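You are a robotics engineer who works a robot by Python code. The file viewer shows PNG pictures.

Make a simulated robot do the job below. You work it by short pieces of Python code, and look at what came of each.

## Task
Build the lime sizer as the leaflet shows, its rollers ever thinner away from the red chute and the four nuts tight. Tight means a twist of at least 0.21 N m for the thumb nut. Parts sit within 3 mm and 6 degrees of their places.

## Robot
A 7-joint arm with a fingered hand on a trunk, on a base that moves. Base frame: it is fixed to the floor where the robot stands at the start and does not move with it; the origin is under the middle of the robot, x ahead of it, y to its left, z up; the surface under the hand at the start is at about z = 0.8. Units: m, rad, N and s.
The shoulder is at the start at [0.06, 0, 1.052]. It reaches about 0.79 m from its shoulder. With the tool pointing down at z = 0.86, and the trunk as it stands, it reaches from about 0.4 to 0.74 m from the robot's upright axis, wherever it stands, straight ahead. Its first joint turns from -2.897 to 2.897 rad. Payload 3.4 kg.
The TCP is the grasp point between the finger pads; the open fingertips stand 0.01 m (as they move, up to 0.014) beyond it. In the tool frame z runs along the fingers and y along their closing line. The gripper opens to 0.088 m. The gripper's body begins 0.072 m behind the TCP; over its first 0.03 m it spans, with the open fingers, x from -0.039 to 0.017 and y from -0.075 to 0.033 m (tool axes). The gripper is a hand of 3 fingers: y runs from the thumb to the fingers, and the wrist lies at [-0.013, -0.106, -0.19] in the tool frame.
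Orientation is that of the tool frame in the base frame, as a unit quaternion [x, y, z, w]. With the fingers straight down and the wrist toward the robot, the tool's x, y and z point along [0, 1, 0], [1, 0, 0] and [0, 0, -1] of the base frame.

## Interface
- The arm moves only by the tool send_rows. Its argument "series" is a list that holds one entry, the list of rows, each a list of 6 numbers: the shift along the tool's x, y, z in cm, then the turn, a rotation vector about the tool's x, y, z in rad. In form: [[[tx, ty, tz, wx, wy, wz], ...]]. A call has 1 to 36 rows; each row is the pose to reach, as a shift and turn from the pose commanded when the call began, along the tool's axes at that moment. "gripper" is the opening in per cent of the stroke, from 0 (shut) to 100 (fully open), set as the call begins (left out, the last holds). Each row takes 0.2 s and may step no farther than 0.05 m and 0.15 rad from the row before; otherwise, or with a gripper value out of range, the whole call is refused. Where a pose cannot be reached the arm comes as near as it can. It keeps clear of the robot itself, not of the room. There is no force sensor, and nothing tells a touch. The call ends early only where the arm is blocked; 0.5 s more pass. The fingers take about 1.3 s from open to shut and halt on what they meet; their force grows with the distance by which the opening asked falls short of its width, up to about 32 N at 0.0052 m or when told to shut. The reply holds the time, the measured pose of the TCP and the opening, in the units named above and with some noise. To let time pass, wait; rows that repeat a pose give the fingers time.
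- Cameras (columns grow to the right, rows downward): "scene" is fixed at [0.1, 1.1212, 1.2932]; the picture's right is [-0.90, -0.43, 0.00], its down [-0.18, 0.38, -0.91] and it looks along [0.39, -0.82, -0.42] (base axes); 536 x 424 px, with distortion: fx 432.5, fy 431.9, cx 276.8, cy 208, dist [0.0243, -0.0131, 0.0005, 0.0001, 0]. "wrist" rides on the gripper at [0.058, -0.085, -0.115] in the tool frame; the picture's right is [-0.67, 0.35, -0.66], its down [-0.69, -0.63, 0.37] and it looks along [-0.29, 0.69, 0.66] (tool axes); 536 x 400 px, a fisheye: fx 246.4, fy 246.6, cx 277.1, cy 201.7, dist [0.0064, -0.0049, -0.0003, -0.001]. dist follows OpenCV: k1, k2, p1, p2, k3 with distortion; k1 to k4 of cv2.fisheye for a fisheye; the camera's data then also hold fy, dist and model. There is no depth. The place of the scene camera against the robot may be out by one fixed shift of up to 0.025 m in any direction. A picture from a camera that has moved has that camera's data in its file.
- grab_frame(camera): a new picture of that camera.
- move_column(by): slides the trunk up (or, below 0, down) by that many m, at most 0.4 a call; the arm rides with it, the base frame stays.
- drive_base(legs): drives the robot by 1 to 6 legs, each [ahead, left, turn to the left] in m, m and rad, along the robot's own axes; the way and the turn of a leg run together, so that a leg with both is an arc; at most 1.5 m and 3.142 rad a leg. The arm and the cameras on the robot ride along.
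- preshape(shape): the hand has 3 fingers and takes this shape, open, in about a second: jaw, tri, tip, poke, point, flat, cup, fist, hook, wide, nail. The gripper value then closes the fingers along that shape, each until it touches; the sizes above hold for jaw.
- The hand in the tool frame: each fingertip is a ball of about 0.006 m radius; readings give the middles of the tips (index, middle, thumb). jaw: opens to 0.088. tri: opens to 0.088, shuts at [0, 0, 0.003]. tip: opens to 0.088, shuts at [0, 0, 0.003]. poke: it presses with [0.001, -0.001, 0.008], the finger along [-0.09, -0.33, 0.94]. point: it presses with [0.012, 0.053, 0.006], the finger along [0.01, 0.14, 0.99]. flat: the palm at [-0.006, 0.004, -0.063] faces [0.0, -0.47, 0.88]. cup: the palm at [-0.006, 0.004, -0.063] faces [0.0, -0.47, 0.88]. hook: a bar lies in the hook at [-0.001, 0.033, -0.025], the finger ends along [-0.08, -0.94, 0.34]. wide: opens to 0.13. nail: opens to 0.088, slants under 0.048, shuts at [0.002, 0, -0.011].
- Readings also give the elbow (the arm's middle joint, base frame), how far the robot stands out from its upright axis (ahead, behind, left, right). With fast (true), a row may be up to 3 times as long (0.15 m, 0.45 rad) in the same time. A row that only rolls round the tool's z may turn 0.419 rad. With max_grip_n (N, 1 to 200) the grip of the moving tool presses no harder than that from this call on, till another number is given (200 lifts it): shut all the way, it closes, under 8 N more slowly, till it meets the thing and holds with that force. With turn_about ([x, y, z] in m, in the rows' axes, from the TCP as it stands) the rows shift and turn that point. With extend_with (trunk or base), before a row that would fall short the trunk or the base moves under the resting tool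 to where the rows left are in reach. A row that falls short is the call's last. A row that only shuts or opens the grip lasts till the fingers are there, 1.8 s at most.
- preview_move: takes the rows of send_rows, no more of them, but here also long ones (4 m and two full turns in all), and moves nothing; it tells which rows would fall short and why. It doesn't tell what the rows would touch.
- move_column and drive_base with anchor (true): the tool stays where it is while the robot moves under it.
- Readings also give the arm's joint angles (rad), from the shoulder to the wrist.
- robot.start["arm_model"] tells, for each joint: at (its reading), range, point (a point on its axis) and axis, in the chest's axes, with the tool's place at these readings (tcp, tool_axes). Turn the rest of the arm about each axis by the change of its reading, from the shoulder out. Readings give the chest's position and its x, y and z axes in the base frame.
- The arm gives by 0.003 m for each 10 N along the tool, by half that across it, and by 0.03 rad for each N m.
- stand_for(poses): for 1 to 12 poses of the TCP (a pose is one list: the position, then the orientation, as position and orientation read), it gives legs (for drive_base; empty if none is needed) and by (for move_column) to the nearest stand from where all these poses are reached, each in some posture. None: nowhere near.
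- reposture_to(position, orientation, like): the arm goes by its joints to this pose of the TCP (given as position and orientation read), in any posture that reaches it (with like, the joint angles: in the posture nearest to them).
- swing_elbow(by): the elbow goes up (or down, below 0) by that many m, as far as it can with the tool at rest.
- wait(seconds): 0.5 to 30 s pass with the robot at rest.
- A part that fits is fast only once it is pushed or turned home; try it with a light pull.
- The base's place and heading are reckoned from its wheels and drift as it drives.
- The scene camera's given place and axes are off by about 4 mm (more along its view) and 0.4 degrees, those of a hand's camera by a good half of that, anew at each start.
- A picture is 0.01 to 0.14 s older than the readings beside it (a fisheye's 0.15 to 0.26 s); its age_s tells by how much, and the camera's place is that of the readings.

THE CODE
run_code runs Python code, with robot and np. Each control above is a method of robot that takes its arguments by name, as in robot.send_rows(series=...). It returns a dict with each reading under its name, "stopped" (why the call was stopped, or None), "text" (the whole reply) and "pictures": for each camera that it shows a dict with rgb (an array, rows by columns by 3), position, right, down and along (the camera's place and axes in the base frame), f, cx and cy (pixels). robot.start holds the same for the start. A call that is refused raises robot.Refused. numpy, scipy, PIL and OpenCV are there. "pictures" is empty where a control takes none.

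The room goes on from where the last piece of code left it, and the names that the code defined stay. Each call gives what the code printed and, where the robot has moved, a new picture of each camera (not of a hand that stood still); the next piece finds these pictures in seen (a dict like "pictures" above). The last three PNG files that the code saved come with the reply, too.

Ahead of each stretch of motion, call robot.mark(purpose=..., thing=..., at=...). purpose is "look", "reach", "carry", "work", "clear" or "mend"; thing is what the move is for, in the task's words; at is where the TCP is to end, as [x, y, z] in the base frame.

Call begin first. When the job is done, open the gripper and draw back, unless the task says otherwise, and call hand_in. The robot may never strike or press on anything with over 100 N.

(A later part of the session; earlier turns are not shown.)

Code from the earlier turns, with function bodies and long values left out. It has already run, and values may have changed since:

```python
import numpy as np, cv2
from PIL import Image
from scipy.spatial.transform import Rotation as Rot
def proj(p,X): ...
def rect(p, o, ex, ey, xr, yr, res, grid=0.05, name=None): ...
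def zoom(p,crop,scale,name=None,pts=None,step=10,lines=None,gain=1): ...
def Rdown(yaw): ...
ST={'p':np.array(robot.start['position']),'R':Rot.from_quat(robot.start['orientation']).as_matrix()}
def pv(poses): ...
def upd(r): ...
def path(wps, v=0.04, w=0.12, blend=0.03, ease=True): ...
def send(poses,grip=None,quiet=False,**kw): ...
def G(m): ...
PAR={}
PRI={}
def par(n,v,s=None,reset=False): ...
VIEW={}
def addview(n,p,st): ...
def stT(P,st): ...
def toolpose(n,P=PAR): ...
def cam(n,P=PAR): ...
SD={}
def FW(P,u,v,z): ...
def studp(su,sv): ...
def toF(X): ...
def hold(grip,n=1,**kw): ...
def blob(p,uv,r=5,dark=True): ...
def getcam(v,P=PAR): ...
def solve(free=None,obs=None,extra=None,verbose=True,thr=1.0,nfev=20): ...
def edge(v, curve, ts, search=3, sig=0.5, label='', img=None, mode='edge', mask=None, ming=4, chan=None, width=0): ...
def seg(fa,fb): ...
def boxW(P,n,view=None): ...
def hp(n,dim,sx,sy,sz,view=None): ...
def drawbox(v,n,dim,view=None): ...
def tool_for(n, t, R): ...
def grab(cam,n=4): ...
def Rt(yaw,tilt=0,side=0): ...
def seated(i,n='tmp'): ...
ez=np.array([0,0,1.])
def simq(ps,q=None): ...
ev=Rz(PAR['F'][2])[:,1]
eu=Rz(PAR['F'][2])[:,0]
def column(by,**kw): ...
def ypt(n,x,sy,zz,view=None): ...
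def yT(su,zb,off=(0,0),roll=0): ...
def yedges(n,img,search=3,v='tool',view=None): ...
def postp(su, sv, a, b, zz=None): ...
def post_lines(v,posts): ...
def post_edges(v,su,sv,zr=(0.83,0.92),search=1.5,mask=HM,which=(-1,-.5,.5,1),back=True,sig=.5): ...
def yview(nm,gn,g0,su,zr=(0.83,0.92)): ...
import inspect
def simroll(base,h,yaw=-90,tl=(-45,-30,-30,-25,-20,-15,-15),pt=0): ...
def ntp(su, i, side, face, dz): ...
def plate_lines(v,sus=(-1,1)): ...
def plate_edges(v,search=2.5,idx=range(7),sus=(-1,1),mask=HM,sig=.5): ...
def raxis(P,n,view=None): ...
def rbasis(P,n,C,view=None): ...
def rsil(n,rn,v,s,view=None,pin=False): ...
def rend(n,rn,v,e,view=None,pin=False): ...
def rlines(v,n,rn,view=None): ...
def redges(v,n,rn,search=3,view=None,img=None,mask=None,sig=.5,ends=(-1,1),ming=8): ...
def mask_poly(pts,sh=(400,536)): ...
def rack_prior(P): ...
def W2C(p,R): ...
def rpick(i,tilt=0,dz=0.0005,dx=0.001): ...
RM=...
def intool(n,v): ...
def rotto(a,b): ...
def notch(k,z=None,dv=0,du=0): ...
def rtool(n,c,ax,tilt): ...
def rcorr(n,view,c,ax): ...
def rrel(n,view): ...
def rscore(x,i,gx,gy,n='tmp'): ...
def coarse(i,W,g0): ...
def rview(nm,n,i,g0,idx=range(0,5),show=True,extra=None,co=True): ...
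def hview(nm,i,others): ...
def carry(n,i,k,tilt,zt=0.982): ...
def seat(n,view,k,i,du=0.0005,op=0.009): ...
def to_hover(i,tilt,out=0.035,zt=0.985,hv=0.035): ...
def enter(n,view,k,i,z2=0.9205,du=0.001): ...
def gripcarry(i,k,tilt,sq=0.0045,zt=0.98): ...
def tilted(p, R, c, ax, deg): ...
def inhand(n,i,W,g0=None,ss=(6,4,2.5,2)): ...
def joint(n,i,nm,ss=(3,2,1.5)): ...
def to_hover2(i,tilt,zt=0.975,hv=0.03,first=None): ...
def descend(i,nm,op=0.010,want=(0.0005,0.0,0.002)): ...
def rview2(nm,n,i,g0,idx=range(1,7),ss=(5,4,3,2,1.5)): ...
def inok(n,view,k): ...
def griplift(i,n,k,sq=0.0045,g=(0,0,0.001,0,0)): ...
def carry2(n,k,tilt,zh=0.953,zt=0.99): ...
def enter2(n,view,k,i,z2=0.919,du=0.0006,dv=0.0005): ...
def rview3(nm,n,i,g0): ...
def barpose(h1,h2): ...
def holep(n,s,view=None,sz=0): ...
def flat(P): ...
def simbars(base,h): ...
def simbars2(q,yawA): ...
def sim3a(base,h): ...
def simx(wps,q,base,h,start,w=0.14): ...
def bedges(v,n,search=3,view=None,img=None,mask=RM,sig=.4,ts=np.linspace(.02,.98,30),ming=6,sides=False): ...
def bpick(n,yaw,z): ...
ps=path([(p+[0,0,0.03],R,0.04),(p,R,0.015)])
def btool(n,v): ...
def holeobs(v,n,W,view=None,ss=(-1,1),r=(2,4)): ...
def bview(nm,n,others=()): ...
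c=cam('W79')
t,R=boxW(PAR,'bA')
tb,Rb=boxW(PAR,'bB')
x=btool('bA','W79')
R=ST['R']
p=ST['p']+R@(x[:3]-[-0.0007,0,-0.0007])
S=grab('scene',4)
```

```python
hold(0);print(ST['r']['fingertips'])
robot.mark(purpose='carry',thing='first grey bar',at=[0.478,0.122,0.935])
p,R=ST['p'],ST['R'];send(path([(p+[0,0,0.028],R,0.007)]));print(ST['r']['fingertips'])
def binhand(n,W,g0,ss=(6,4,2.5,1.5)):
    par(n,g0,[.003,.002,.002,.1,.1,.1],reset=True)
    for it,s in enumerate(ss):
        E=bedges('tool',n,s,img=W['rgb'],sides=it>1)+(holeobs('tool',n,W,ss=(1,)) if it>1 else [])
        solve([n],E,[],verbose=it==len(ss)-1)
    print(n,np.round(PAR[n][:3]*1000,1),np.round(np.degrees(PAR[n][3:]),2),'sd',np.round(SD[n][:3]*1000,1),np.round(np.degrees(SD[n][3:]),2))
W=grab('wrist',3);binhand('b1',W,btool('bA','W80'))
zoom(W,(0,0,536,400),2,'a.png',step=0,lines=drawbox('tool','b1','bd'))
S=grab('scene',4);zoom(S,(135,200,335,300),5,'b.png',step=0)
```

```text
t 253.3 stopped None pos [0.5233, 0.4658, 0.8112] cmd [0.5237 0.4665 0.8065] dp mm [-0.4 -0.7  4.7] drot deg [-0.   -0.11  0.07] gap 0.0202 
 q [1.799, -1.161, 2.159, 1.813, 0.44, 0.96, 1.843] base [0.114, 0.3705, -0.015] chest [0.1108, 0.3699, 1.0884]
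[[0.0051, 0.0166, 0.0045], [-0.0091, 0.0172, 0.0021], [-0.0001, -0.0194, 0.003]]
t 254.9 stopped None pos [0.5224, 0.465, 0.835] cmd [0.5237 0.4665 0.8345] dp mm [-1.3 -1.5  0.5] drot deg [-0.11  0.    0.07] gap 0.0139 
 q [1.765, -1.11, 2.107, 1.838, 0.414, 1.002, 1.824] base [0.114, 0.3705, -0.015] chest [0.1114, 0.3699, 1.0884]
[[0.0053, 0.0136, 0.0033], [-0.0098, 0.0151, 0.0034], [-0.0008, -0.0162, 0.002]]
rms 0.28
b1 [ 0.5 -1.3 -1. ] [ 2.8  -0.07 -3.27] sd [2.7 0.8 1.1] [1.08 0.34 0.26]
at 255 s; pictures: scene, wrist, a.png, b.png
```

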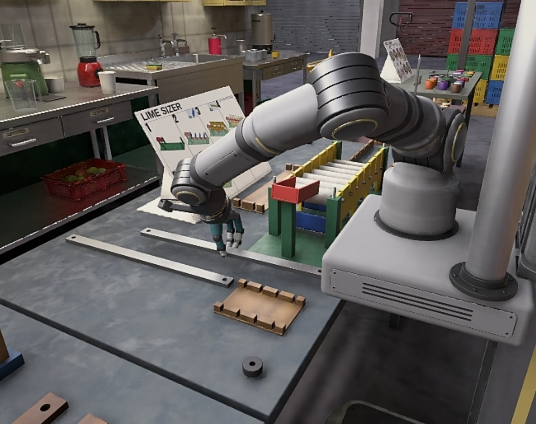

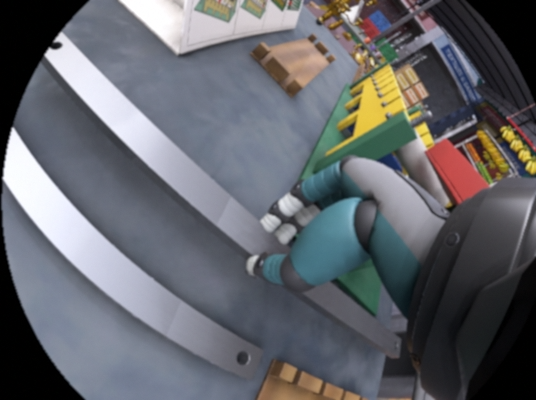

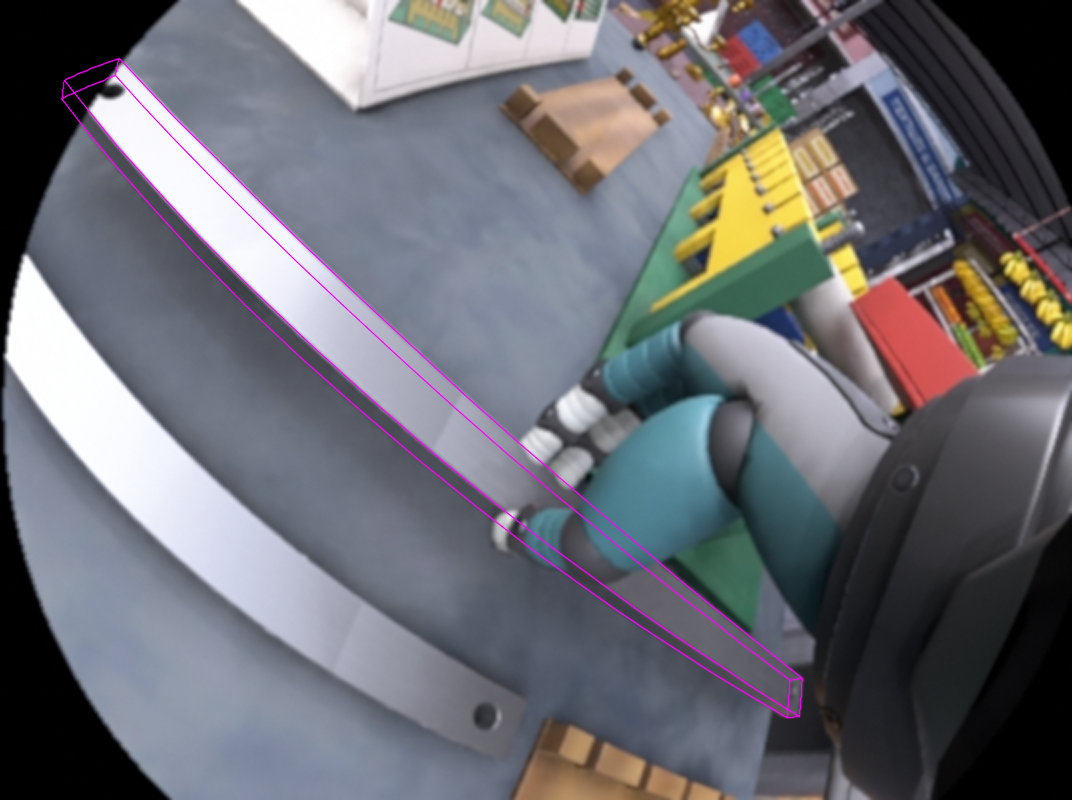

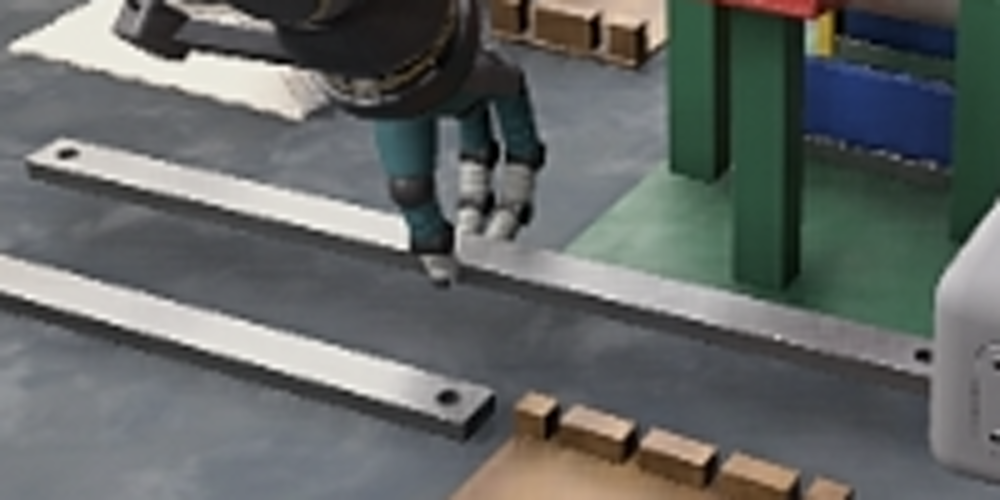

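```python
def barT(su,ztop,du=0,dv=0,pitch=0,yaw=0):
    return FW(PAR,su*PAR['stud'][0]+du,dv,ztop),Rt(yaw,0,pitch)
pT,RT=W2C(*tool_for('b1',*barT(1,0.971)));print(pT)
p0,R0=ST['p'].copy(),ST['R'];Rm=Rot.from_rotvec(0.5*Rot.from_matrix(RT@R0.T).as_rotvec()).as_matrix()@R0
wps=[((p0[0]+0.008,p0[1]+0.004,0.90),R0,0.025),((p0[0]+0.015,p0[1],1.0),R0,0.032),((0.54,0.38,1.012),Rm),(pT+[0.025,0.10,0.038],RT),(pT+[0,0,0.014],RT,0.025),(pT,RT,0.008)]
ps=path(wps,v=0.035,w=0.10);ps.append(ps[-1]);o=simq(ps);print(len(ps));print(pv(ps[:36]))
th,Rh=boxW(PAR,'b1')
for (a_,b_),oo in zip(ps,o):print(np.round(oo[0],2),[np.round(a_+b_@(th+Rh@np.array([s*0.217,0,0.008])),3) for s in(-1,1)])
```

```text
[0.4772 0.1179 0.9708]
sim: q end [ 0.04  0.2  -0.92  2.2   1.23  0.7  -1.77] max err 0.0001 elbow end [0.243 0.338 1.34 ] min elbow z 1.194 max step 0.43
29
every row is in reach
fingertips at the last pose, as now bent (base frame): [[0.492, 0.12, 0.969], [0.491, 0.106, 0.969], [0.461, 0.117, 0.969]]
[ 1.75 -1.09  2.09  1.83  0.4   1.03  1.82] [array([0.309, 0.465, 0.84 ]), array([0.743, 0.473, 0.84 ])]
[ 1.73 -1.05  2.04  1.83  0.37  1.07  1.81] [array([0.312, 0.466, 0.864]), array([0.746, 0.475, 0.864])]
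[ 1.72 -1.01  1.99  1.82  0.33  1.12  1.8 ] [array([0.315, 0.468, 0.889]), array([0.749, 0.476, 0.889])]
[ 1.69 -0.95  1.93  1.8   0.29  1.18  1.78] [array([0.317, 0.467, 0.92 ]), array([0.751, 0.475, 0.92 ])]
[ 1.67 -0.91  1.88  1.78  0.25  1.24  1.75] [array([0.319, 0.466, 0.951]), array([0.753, 0.474, 0.951])]
[ 1.66 -0.86  1.82  1.74  0.21  1.31  1.73] [array([0.322, 0.464, 0.983]), array([0.756, 0.473, 0.983])]
[ 1.62 -0.82  1.79  1.78  0.17  1.27  1.67] [array([0.323, 0.441, 0.994]), array([0.755, 0.48 , 0.995])]
[ 1.58 -0.77  1.75  1.86  0.12  1.17  1.6 ] [array([0.326, 0.408, 0.995]), array([0.752, 0.49 , 0.997])]
[ 1.53 -0.73  1.71  1.93  0.08  1.07  1.53] [array([0.331, 0.375, 0.996]), array([0.747, 0.499, 0.999])]
[ 1.48 -0.68  1.67  2.    0.03  0.98  1.46] [array([0.339, 0.343, 0.997]), array([0.74 , 0.508, 1.   ])]
[ 1.44 -0.63  1.62  2.06 -0.02  0.89  1.39] [array([0.347, 0.314, 0.999]), array([0.731, 0.516, 1.002])]
[ 1.38 -0.58  1.56  2.12 -0.06  0.8   1.31] [array([0.359, 0.283, 1.   ]), array([0.72 , 0.523, 1.004])]
[ 1.33 -0.52  1.48  2.18 -0.11  0.71  1.24] [array([0.371, 0.254, 1.001]), array([0.707, 0.529, 1.006])]
[ 1.26 -0.47  1.38  2.24 -0.16  0.62  1.15] [array([0.386, 0.226, 1.003]), array([0.692, 0.533, 1.007])]
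[ 1.15 -0.41  1.22  2.31 -0.2   0.51  1.02] [array([0.397, 0.19 , 1.002]), array([0.671, 0.526, 1.007])]
[ 1.03 -0.36  1.02  2.37 -0.22  0.42  0.86] [array([0.409, 0.155, 1.002]), array([0.648, 0.517, 1.006])]
[ 0.88 -0.32  0.78  2.41 -0.19  0.34  0.64] [array([0.422, 0.123, 1.002]), array([0.625, 0.507, 1.005])]
[ 0.69 -0.28  0.49  2.44 -0.09  0.28  0.34] [array([0.437, 0.092, 1.002]), array([0.6  , 0.494, 1.005])]
[ 0.46 -0.25  0.16  2.44  0.08  0.26 -0.02] [array([0.452, 0.065, 1.002]), array([0.576, 0.48 , 1.004])]
[ 0.22 -0.23 -0.19  2.43  0.31  0.27 -0.45] [array([0.468, 0.038, 1.002]), array([0.549, 0.464, 1.003])]
[ 0.04 -0.21 -0.48  2.39  0.53  0.33 -0.86] [array([0.484, 0.013, 1.002]), array([0.523, 0.445, 1.002])]
[-0.04 -0.17 -0.66  2.35  0.68  0.4  -1.12] [array([ 0.489, -0.01 ,  0.999]), array([0.506, 0.423, 0.999])]
[-0.07 -0.11 -0.78  2.32  0.81  0.45 -1.31] [array([ 0.483, -0.034,  0.993]), array([0.5  , 0.4  , 0.993])]
[-0.07 -0.03 -0.87  2.28  0.95  0.53 -1.47] [array([ 0.478, -0.058,  0.987]), array([0.495, 0.376, 0.987])]
[-0.04  0.07 -0.92  2.23  1.06  0.62 -1.61] [array([ 0.472, -0.08 ,  0.982]), array([0.489, 0.353, 0.982])]
[ 0.02  0.16 -0.94  2.19  1.15  0.69 -1.7 ] [array([ 0.467, -0.098,  0.976]), array([0.484, 0.335, 0.976])]
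[ 0.03  0.19 -0.93  2.2   1.2   0.7  -1.75] [array([ 0.467, -0.098,  0.968]), array([0.484, 0.335, 0.968])]
[ 0.04  0.2  -0.92  2.2   1.23  0.7  -1.77] [array([ 0.467, -0.098,  0.964]), array([0.484, 0.335, 0.964])]
[ 0.04  0.2  -0.92  2.2   1.23  0.7  -1.77] [array([ 0.467, -0.098,  0.964]), array([0.484, 0.335, 0.964])]
at 255 s; pictures: scene, wrist
```

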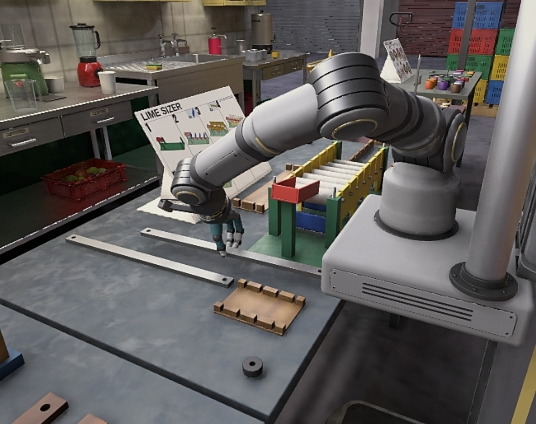

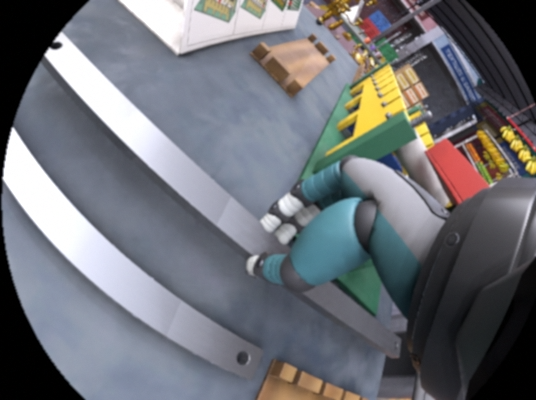

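```python
wps=[((p0[0]+0.008,p0[1]+0.004,0.90),R0,0.025),((p0[0]+0.02,p0[1],1.012),R0,0.032),((0.55,0.38,1.024),Rm),(pT+[0.03,0.10,0.042],RT),(pT+[0,0,0.014],RT,0.025),(pT,RT,0.008)]
ps=path(wps,v=0.035,w=0.10);ps.append(ps[-1]);o=simq(ps);t=pv(ps);print(t[:60])
if t.startswith('every'):
    send(ps);print(ST['r']['fingertips'])
    W=grab('wrist',4);S=grab('scene',5);addview('W81',W,3);addview('SW81',S,3)
    binhand('b2',W,PAR['b1'],ss=(10,6,4,2.5,1.5))
    zoom(W,(0,0,536,400),2,'a.png',step=0,lines=drawbox('tool','b2','bd')+plate_lines('W81')+post_lines('W81',[(1,1),(1,-1),(-1,1),(-1,-1)]))
    zoom(S,(245,115,385,215),7,'b.png',step=0,lines=drawbox('SW81','b2','bd','W81'))
```

```text
sim: q end [ 0.21  0.17 -0.73  2.2   1.18  0.66 -1.75] max err 0.0001 elbow end [0.233 0.332 1.341] min elbow z 1.194 max step 0.43
every row is in reach
fingertips at the last pose, as now be
t 261.4 stopped None pos [0.4772, 0.115, 0.9741] cmd [0.4772 0.1179 0.9708] dp mm [ 0.  -2.9  3.3] drot deg [ 0.22 -0.05  0.  ] gap 0.0133 
 q [0.309, 0.155, -0.641, 2.187, 1.147, 0.656, -1.726] base [0.114, 0.3705, -0.015] chest [0.1115, 0.3702, 1.0873]
[[0.0053, 0.0136, 0.0033], [-0.0087, 0.0133, 0.0026], [0.0006, -0.0159, 0.002]]
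rms 0.325
b2 [ 1.1 -1.3 -1.2] [2.62 0.17 0.15] sd [2.7 0.8 1.1] [1.03 0.35 0.27]
at 261 s; pictures: scene, wrist, a.png, b.png
```

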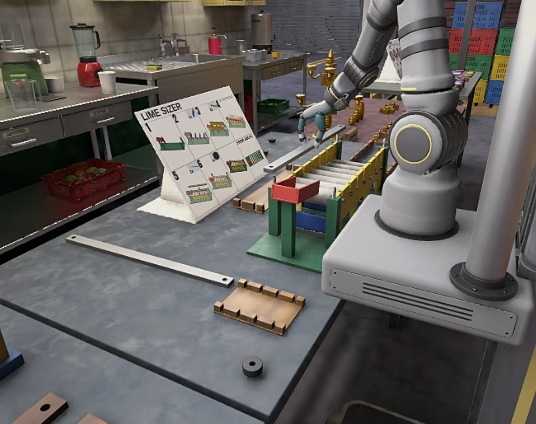

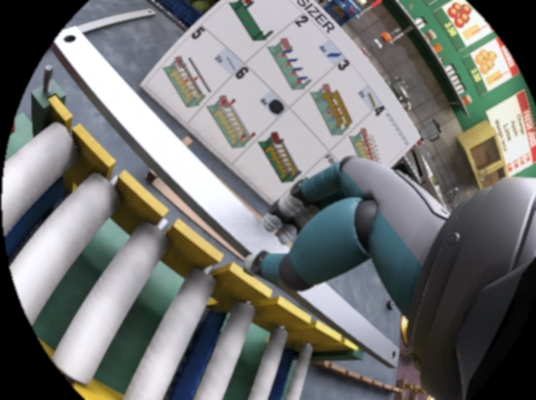

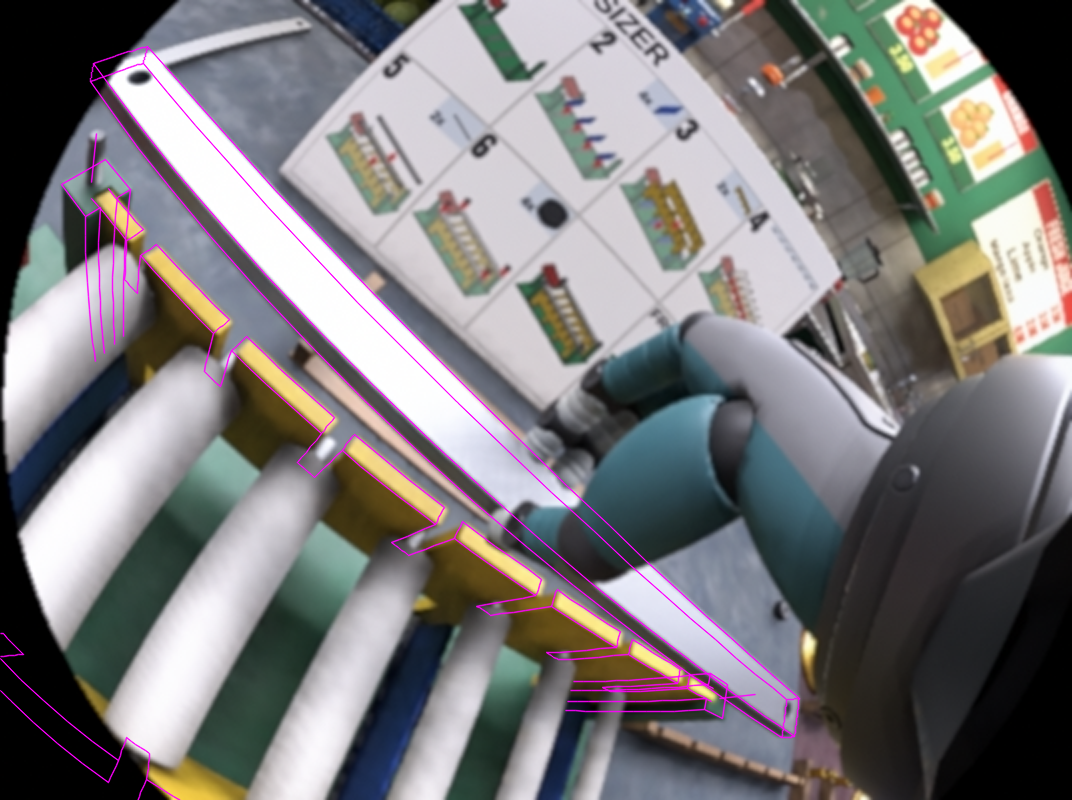

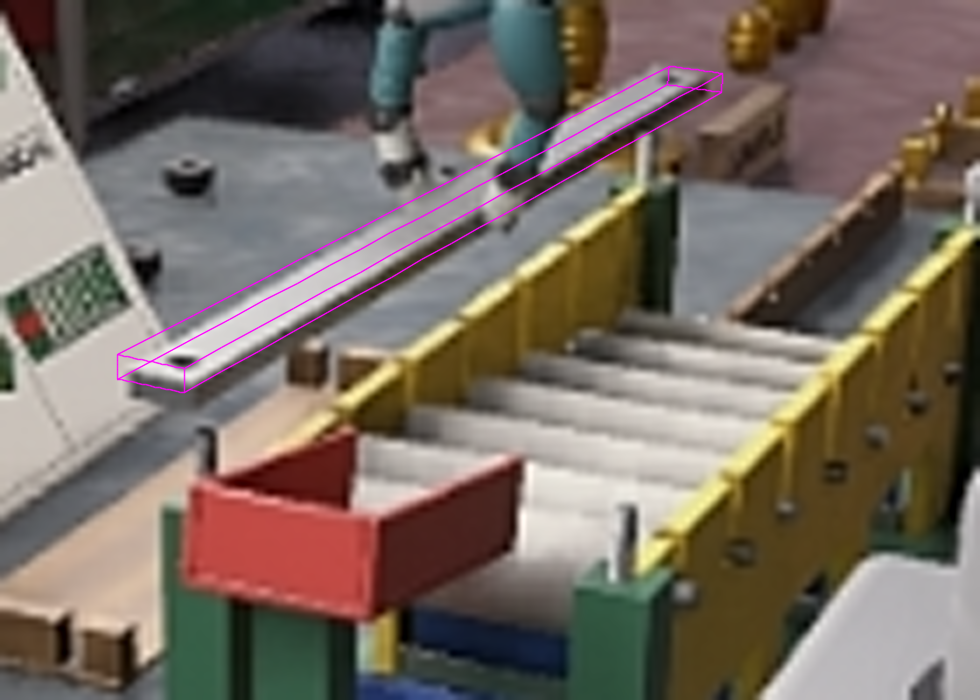

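```python
SC0=PAR['sc'].copy()
def studsil(v,su,sv,s,r=0.004):
    C=getcam(v)['position']
    def f(P,t):
        c=studp(su,sv)(P);w=C-c;w[2]=0;w/=np.linalg.norm(w);return c+s*r*np.cross(ez,w)-np.asarray(t)[:,None]*ez
    return f
def studlines(v,su,sv):
    c=getcam(v);a=np.linspace(0,6.3,20);s=studp(su,sv)(PAR)
    return [proj(c,studsil(v,su,sv,k)(PAR,np.array([0,0.024]))) for k in(-1,1)]+[proj(c,s+0.004*np.c_[np.cos(a),np.sin(a),0*a])]
def holelines(v,n,view):
    c=getcam(v);a=np.linspace(0,6.3,20);t,R=boxW(PAR,n,view)
    return [proj(c,holep(n,s,view)(PAR)+0.0051*(np.c_[np.cos(a),np.sin(a),0*a]@R.T)) for s in(-1,1)]
def barmask(v,n,view,sh,d=5):
    m=np.zeros(sh,np.uint8);L=drawbox(v,n,'bd',view)[:4]
    for k in range(19):cv2.fillConvexPoly(m,cv2.convexHull(np.vstack([l[k:k+2] for l in L]).astype(np.int32)),1)
    return cv2.dilate(m,np.ones((d,d),np.uint8)).astype(bool)
def bjoint(nm,n,su,ss=(3,2,1.5),show=True,hand=0.035):
    W=VIEW[nm]['p'];sn='S'+nm;S=VIEW[sn]['p']
    PRI['v_'+nm]=(np.zeros(6),np.array([.002]*3+[.003]*3));PRI['sc']=(SC0,np.array([.0007]*3+[.0007]*3))
    PRI[n]=(np.r_[PAR[n][0],-0.001,-0.001,PAR[n][3:]],np.array([.003,.0015,.0015,.05,.1,.1]))
    for it,s in enumerate(ss):
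        mw=RM|barmask('tool',n,None,(400,536));ms=barmask(sn,n,nm,(424,536),3)
        hm=np.zeros((424,536),np.uint8);u,v=proj(cam(sn),toolpose(nm)[0]);cv2.rectangle(hm,(int(u-16),int(v-40)),(int(u+16),int(v+7)),1,-1);hm=hm.astype(bool)
        E=plate_edges(nm,s,sus=(su,),mask=mw)+bedges('tool',n,s,img=W['rgb'],sides=True)+holeobs('tool',n,W,ss=(1,))
        h=lambda *a:hp(n,'bd',*a,nm)
        for sy,sz in((1,0),(-1,0),(-1,1)):E+=edge(sn,seg(h(-1,sy,sz),h(1,sy,sz)),np.linspace(.03,.97,30),min(s,2),.3,'S%d %d'%(sy,sz),ming=5,mask=hm)
        E.append((sn,holep(n,1,nm),blob(S,proj(cam(sn),holep(n,1,nm)(PAR)),2),.3,'Shole'))
        for sv in(-1,1):
            for k in(-1,1):
                E+=edge(nm,studsil(nm,su,sv,k),np.linspace(.003,.02,5),min(s,2),.5,'stud%d %d'%(sv,k),mask=mw,ming=4)
                E+=edge(sn,studsil(sn,su,sv,k),np.linspace(.003,.016,4),min(s,1.5),.4,'Sstud%d %d'%(sv,k),mask=ms,ming=4)
        for i in range(6):
            for fc in(0,1):E+=edge(sn,seg(ntp(su,i,-1,fc,0),ntp(su,i+1,1,fc,0)),[.3,.5,.7],1.5,.6,'Stop',mask=ms|hm,ming=8)
        solve(['v_'+nm,n,'sc'],E,[],verbose=it==len(ss)-1,thr=1.2)
    print('v',PAR['v_'+nm],'b',np.round(PAR[n][:3]*1000,1),np.round(np.degrees(PAR[n][3:]),2),'sc',np.round((PAR['sc']-SC0)*1000,1))
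    for s in(1,-1):print('hole',s,np.round(1000*(toF(holep(n,s,nm,1)(PAR))-toF(studp(su,s)(PAR))),1))
    if show:
        Lw=drawbox('tool',n,'bd')+holelines('tool',n,None)+studlines(nm,su,1)+studlines(nm,su,-1);Ls=drawbox(sn,n,'bd',nm)+holelines(sn,n,nm)+studlines(sn,su,1)+studlines(sn,su,-1)
        ims=[]
        for P_,c_,L_,r in((W,cam(nm),Lw,30),(S,cam(sn),Ls,15)):
            row=[]
            for s in(1,-1):
                u,v=proj(c_,(holep(n,s,nm)(PAR)+studp(su,s)(PAR))/2).astype(int);u=max(u,r);v=min(max(v,r),P_['rgb'].shape[0]-r)
                row+=[zoom(P_,(u-r,v-r,u+r,v+r),240//r,None,step=0,lines=l) for l in(L_,None)]
            ims.append(np.hstack(row))
        Image.fromarray(np.vstack(ims)).save('a.png')
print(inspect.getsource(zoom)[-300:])
bjoint('W81','b2',1)
```

```text
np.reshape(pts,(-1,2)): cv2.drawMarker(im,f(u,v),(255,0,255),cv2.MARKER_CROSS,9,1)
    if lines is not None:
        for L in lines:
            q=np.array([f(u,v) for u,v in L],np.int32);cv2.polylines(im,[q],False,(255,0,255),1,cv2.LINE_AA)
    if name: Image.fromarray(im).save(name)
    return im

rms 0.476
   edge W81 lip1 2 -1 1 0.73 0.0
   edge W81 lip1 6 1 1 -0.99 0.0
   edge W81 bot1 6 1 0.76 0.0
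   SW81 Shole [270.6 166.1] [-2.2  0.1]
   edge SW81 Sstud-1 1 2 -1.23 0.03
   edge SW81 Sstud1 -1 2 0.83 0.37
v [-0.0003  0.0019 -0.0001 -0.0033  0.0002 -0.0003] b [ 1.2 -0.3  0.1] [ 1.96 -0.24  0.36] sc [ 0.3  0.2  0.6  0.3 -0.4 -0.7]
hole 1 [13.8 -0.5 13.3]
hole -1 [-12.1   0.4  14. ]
at 261 s; pictures: a.png
```

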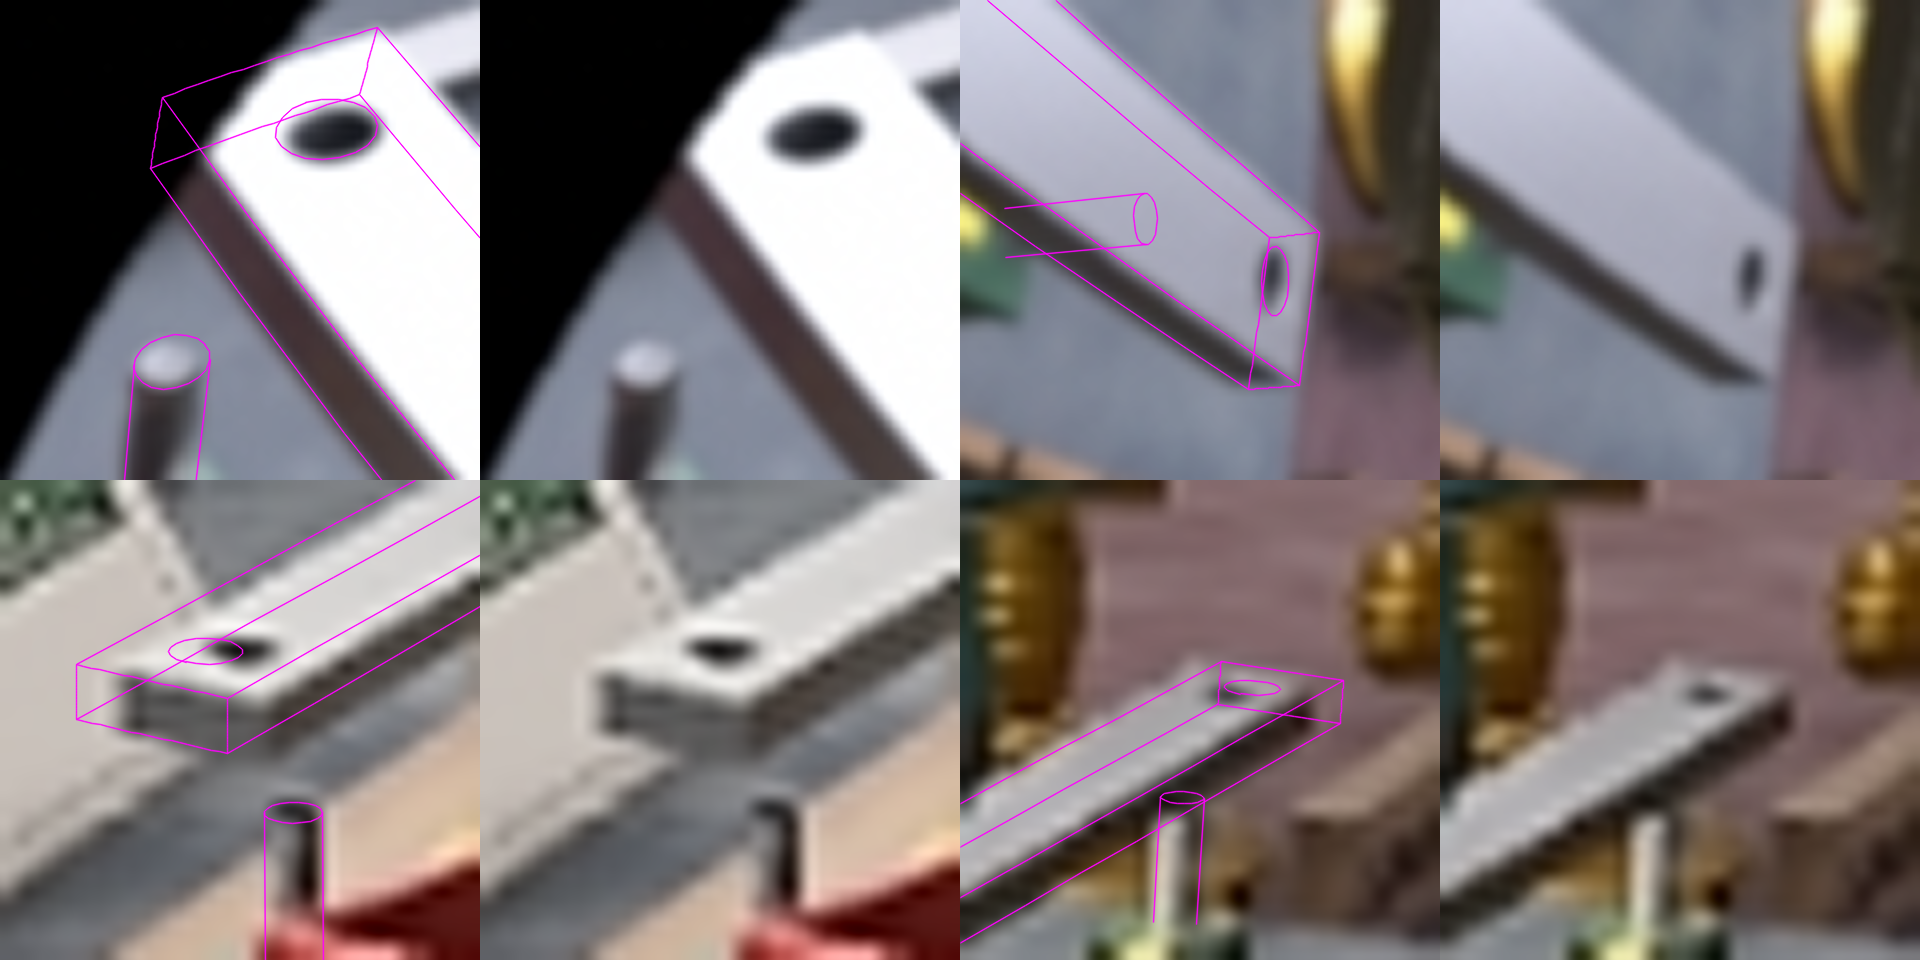

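```python
def darkblob(p,uv,r):
    g=cv2.GaussianBlur(p['rgb'].astype(float).mean(2),(0,0),0.8);g=g-cv2.medianBlur(p['rgb'],7).astype(float).mean(2)
    u,v=np.round(uv).astype(int);w=g[v-r:v+r+1,u-r:u+r+1];k=np.unravel_index(np.argmin(w),w.shape);u,v=u-r+k[1],v-r+k[0]
    w=np.clip(-g[v-2:v+3,u-3:u+4]-0.35*(-g[v,u]),0,None);yy,xx=np.mgrid[v-2:v+3,u-3:u+4];return np.array([(w*xx).sum(),(w*yy).sum()])/w.sum()
def bjoint(nm,n,su,ss=(3,2,1.5),show=True,man=None,holes=(1,-1)):
    W=VIEW[nm]['p'];sn='S'+nm;S=VIEW[sn]['p']
    PRI['v_'+nm]=(np.zeros(6),np.array([.002]*3+[.003]*3));PRI['sc']=(SC0,np.array([.0005]*3+[.0005]*3))
    PRI[n]=(np.r_[PAR[n][0],-0.001,-0.001,PAR[n][3:]],np.array([.003,.0015,.0015,.05,.1,.1]))
    for it,s in enumerate(ss):
        mw=RM|barmask('tool',n,None,(400,536));ms=barmask(sn,n,nm,(424,536),3)
        hm=np.zeros((424,536),np.uint8);u,v=proj(cam(sn),toolpose(nm)[0]);cv2.rectangle(hm,(int(u-16),int(v-40)),(int(u+16),int(v+7)),1,-1);hm=hm.astype(bool)
        E=plate_edges(nm,s,sus=(su,),mask=mw)+bedges('tool',n,s,img=W['rgb'],sides=True,sig=.6)
        h=lambda *a:hp(n,'bd',*a,nm)
        for sy,sz in((1,0),(-1,0),(-1,1)):E+=edge(sn,seg(h(-1,sy,sz),h(1,sy,sz)),np.linspace(.03,.97,30),min(s,2),.5,'S%d %d'%(sy,sz),ming=5,mask=hm)
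        for k in holes:
            uv=darkblob(S,proj(cam(sn),holep(n,k,nm)(PAR)),2 if it else 3);E.append((sn,holep(n,k,nm),uv,.12,'Shole%d'%k))
            uv=proj(getcam('tool'),holep(n,k)(PAR))
            if np.hypot(uv[0]-277,uv[1]-202)<268:E.append(('tool',holep(n,k),blob(W,uv,4 if k>0 else 3),.3 if k>0 else .6,'hole%d'%k))
        for sv in(-1,1):
            for k in(-1,1):
                E+=edge(nm,studsil(nm,su,sv,k),np.linspace(.003,.02,5),min(s,2),.5,'stud%d %d'%(sv,k),mask=mw,ming=4)
        for i in range(6):
            for fc in(0,1):E+=edge(sn,seg(ntp(su,i,-1,fc,0),ntp(su,i+1,1,fc,0)),[.3,.5,.7],1.5,.6,'Stop',mask=ms|hm,ming=8)
        solve(['v_'+nm,n,'sc'],E+(man or []),[],verbose=it==len(ss)-1,thr=.8)
    print('v',PAR['v_'+nm],'b',np.round(PAR[n][:3]*1000,1),np.round(np.degrees(PAR[n][3:]),2),'sc',np.round((PAR['sc']-SC0)*1000,1))
    for s in(1,-1):print('hole',s,np.round(1000*(toF(holep(n,s,nm,1)(PAR))-toF(studp(su,s)(PAR))),1))
    if show:bshow(nm,n,su)
def bshow(nm,n,su,name='a.png'):
        W=VIEW[nm]['p'];sn='S'+nm;S=VIEW[sn]['p']
        Lw=drawbox('tool',n,'bd')+holelines('tool',n,None)+studlines(nm,su,1)+studlines(nm,su,-1);Ls=drawbox(sn,n,'bd',nm)+holelines(sn,n,nm)+studlines(sn,su,1)+studlines(sn,su,-1)
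        ims=[]
        for P_,c_,L_,r in((W,cam(nm),Lw,24),(S,cam(sn),Ls,12)):
            row=[]
            for s in(1,-1):
                u,v=proj(c_,(holep(n,s,nm)(PAR)+studp(su,s)(PAR))/2).astype(int);u=max(u,r);v=min(max(v,r),P_['rgb'].shape[0]-r)
                row+=[zoom(P_,(u-r,v-r,u+r,v+r),192//r,None,step=0,lines=l) for l in(L_,None)]
            ims.append(np.hstack(row))
        Image.fromarray(np.vstack(ims)).save(name)
PAR['sc']=SC0.copy();bjoint('W81','b2',1)
```

```text
rms 0.51
   edge W81 lip1 2 -1 1 0.73 0.0
   edge W81 lip1 5 1 1 -0.53 0.0
   edge W81 side1 6 -1 1 0.59 0.0
   edge W81 bot1 6 1 0.73 0.0
   edge W81 stud1 1 2 -0.6 0.16
   edge tool b2 bot-1 25 0.61 0.22
   tool hole-1 [393.4 353.8] [0.4 1. ]
   SW81 Shole1 [270.8 166.2] [-1.7 -0.2]
   SW81 Shole-1 [343.2 128.6] [-0.7 -3. ]
v [-0.0004  0.0019 -0.0002 -0.003  -0.0019 -0.0006] b [-0.2  0.1  0.7] [ 1.59 -0.22  0.41] sc [ 0.6  0.3  0.2  0.2 -0.3  0.5]
hole 1 [14.4 -1.9 12.7]
hole -1 [-12.   -1.1  13.1]
at 261 s; pictures: a.png
```

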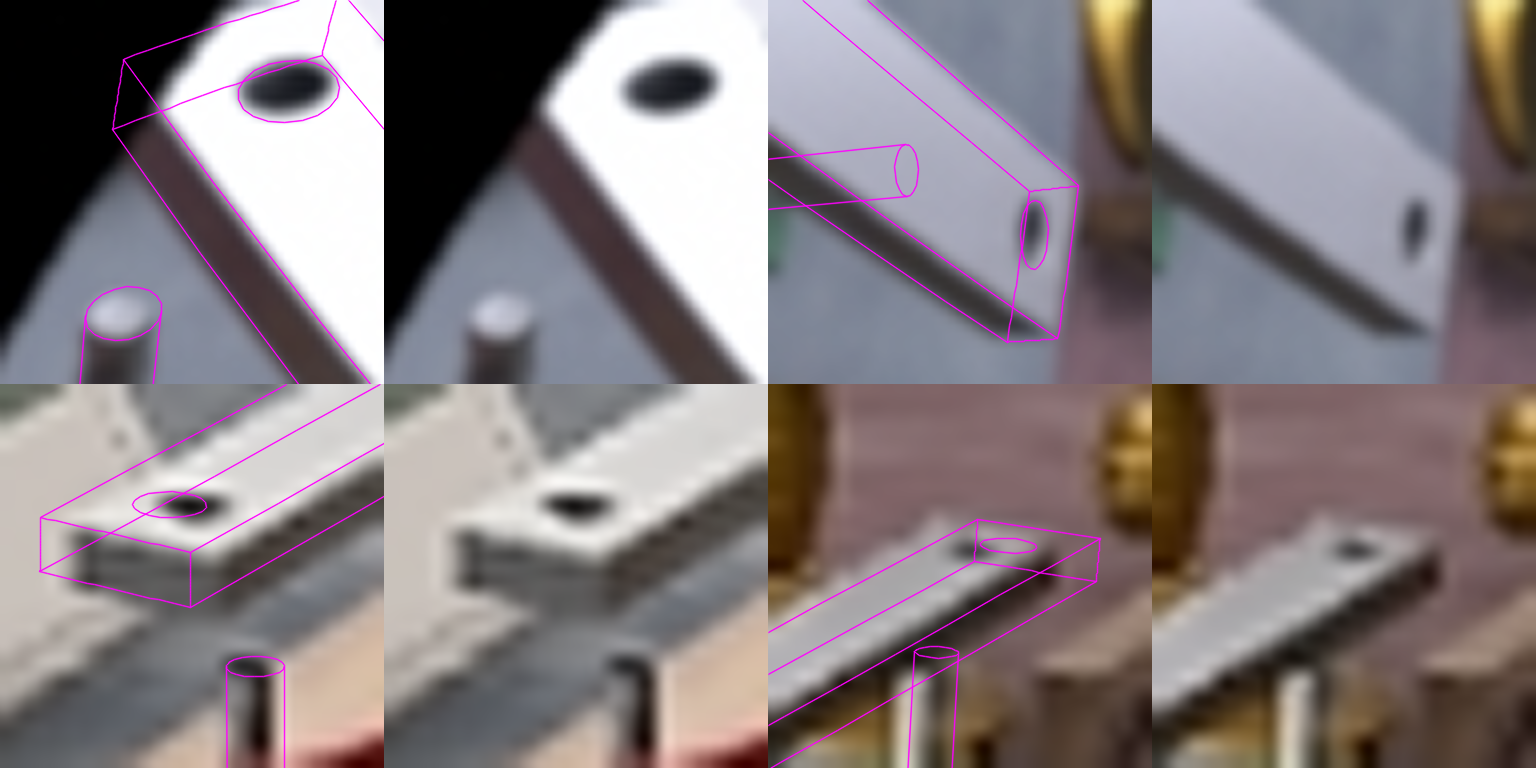

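```python
for k in range(6):
    r=robot.grab_frame(camera='wrist');p=r['pictures']['wrist'];r2=robot.grab_frame(camera='scene');s=r2['pictures']['scene']
    print(r.get('time_s'),p.get('age_s'),blob(p,(69.5,38.3),4).round(2),r2.get('time_s'),s.get('age_s'),darkblob(s,(270.8,166.2),2).round(2),darkblob(s,(340.5,125.8),1).round(2))
print(blob(VIEW['W81']['p'],(69.5,38.3),4),VIEW['W81']['p'].get('age_s'),VIEW['SW81']['p'].get('age_s'))
```

```text
None 0.208 [69.94 38.36] None 0.073 [270.78 166.24] [342.48 127.73]
None 0.208 [70.13 38.33] None 0.073 [270.79 166.24] [342.42 127.68]
None 0.208 [69.95 38.37] None 0.073 [270.78 166.24] [342.41 127.69]
None 0.208 [69.94 38.37] None 0.073 [270.78 166.24] [342.44 127.69]
None 0.208 [70.13 38.32] None 0.073 [270.78 166.24] [342.44 127.7 ]
None 0.208 [69.95 38.37] None 0.073 [270.79 166.25] [342.4  127.67]
[70.133  38.3372] 0.208 0.073
at 261 s; pictures: none, as the robot has not moved
```

```python
def peek():
    p=robot.grab_frame(camera='wrist')['pictures']['wrist'];s=robot.grab_frame(camera='scene')['pictures']['scene']
    c=getcam('tool');uv=darkblob(p,(68,40),10);uv=blob(p,uv,4);print(ST['r']['time_s'],p['age_s'],uv.round(2),s['age_s'],darkblob(s,(270.8,166.2),3).round(2),ST['r']['fingertips']);return p,s
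for k in range(2):
    upd(robot.wait(seconds=0.6));p,s=peek()
```

```text
262.0 0.209 [64.39 41.  ] 0.073 [270.55 166.13] [[0.0053, 0.0136, 0.0033], [-0.0087, 0.0133, 0.0026], [0.0006, -0.0159, 0.002]]
262.6 0.21 [65.06 41.09] 0.074 [270.55 166.02] [[0.0053, 0.0136, 0.0033], [-0.0087, 0.0133, 0.0026], [0.0006, -0.0159, 0.002]]
at 263 s; pictures: scene, wrist
```

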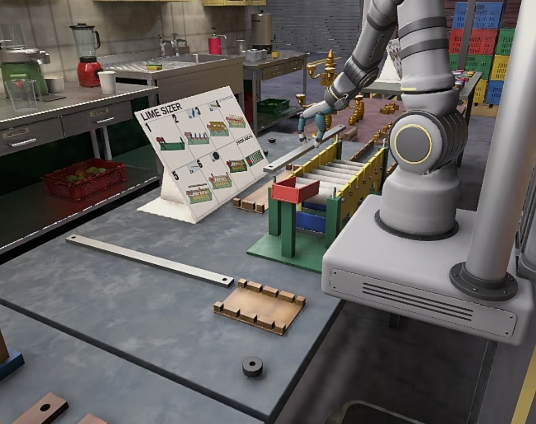

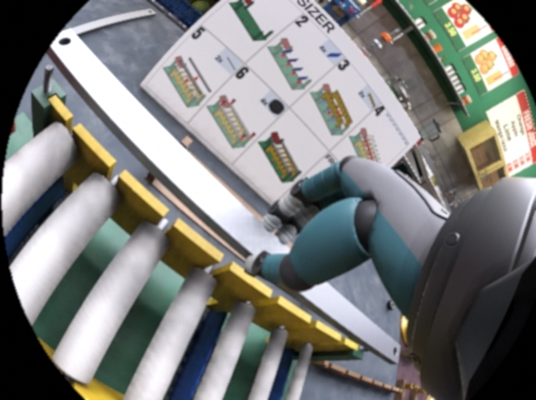

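```python
def bview2(nm,n,g0,su,**kw):
    W=grab('wrist',5);S=grab('scene',6);addview(nm,W,ST['st']);addview('S'+nm,S,ST['st']);PAR['sc']=SC0.copy()
    PRI['v_'+nm]=(np.zeros(6),np.array([.002]*3+[.003]*3))
    binhand(n,W,g0,ss=(8,5,3))
    for s in(4,2.5):solve(['v_'+nm],plate_edges(nm,s,sus=(su,),mask=RM|barmask('tool',n,None,(400,536))),[],verbose=False)
    bjoint(nm,n,su,**kw);return W,S
W,S=bview2('W82','b3',PAR['b2']+[0,0,0,0,0,-0.025],1)
```

```text
rms 0.494
b3 [-0.2 -0.8 -0.5] [ 2.7  -0.06 -1.06] sd [2.7 0.8 1.1] [1.07 0.35 0.27]
rms 0.414
   edge W82 bot1 1 1 -1.2 0.0
   edge W82 lip1 2 -1 1 0.67 0.0
   edge W82 side1 2 1 3 0.67 0.18
   edge W82 bot1 5 1 0.55 0.0
   edge W82 lip1 6 -1 1 0.51 0.0
   edge W82 stud1 1 2 -0.51 0.09
   edge tool b3 bot-1 24 0.52 0.41
   tool hole-1 [394.5 350.1] [0.2 1.3]
   SW82 Shole-1 [342.9 128.8] [-2.  -3.2]
v [-0.0007  0.0018 -0.0004  0.0012 -0.0011  0.0004] b [ 0.9 -0.6 -0.1] [ 2.05 -0.24 -0.85] sc [ 0.1 -0.   0.  -0.2 -0.   0.3]
hole 1 [ 8.7 -0.6 14.1]
hole -1 [-8.3 -0.3 13.3]
at 263 s; pictures: a.png
```

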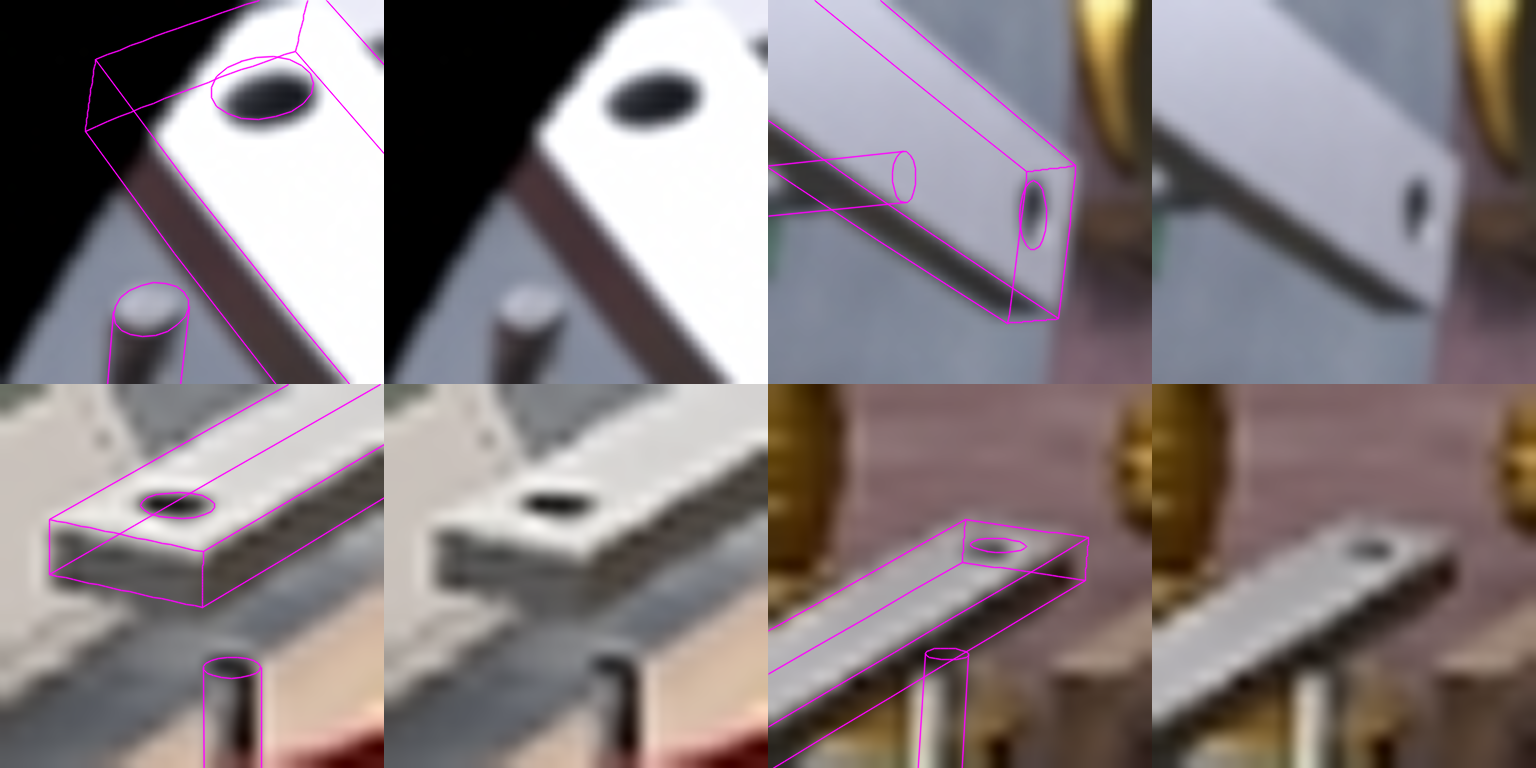

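```python
def bcorr(n,view,su,e1,e2,roll=True):
    # targets: offsets (mm) of hole bottoms from stud tops, + end and - end
    T=[studp(su,s)(PAR)+(e[0]*eu+e[1]*ev+e[2]*ez)/1000 for s,e in((1,e1),(-1,e2))]
    H=[holep(n,s,view,1)(PAR) for s in(1,-1)];a=(H[0]-H[1])/np.linalg.norm(H[0]-H[1]);b=(T[0]-T[1])/np.linalg.norm(T[0]-T[1]);D=rotto(a,b)
    if roll:
        yb=D@boxW(PAR,n,view)[1][:,1];yt=np.cross(-ez,b);yt/=np.linalg.norm(yt);D=rotto(yb,yt)@D
    tt,_=toolpose(view);R_,o=stT(PAR,ST['st']);c0=(H[0]+H[1])/2;c1=(T[0]+T[1])/2
    return ST['p']+R_.T@(c1+D@(tt-c0)-tt),R_.T@D@R_@ST['R']
def smooth(p1,R1,n):
    p0,R0=ST['p'],ST['R'];w=Rot.from_matrix(R1@R0.T).as_rotvec();out=[]
    for k in range(1,n+1):
        s=k/n;s=s*s*(3-2*s);out.append((p0+s*(p1-p0),Rot.from_rotvec(s*w).as_matrix()@R0))
    return out
p1,R1=bcorr('b3','W82',1,(0,0,3.5),(0,0,7),roll=False)
ps=smooth(p1,R1,7);ps+=[ps[-1]]*3;send(ps)
W,S=bview2('W83','b4',PAR['b3'],1,holes=(1,))
```

```text
t 264.6 stopped None pos [0.4764, 0.1154, 0.9634] cmd [0.4771 0.1184 0.9624] dp mm [-0.7 -3.   1. ] drot deg [ 0.13 -0.06  0.02] gap 0.0133 
 q [0.325, 0.19, -0.628, 2.185, 1.194, 0.674, -1.81] base [0.114, 0.3705, -0.015] chest [0.1116, 0.3703, 1.0873]
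rms 0.539
b4 [ 0.9 -1.6 -1.6] [ 3.38  0.09 -1.38] sd [2.7 0.8 1.1] [1.06 0.35 0.27]
rms 0.327
   edge W83 side1 0 1 2 0.65 0.44
   edge W83 side1 2 -1 4 -0.66 0.3
   edge W83 side1 2 1 4 0.98 0.33
   edge W83 lip1 6 1 1 -0.61 0.0
v [-0.0007  0.0022  0.0002  0.0019 -0.0006  0.0001] b [ 2.1 -0.9 -0.6] [ 2.24 -0.35 -1.02] sc [-0.  -0.   0.1 -0.1 -0.   0. ]
hole 1 [-0.6  2.2  1.9]
hole -1 [1.1 2.2 6.8]
at 265 s; pictures: scene, wrist, a.png
```

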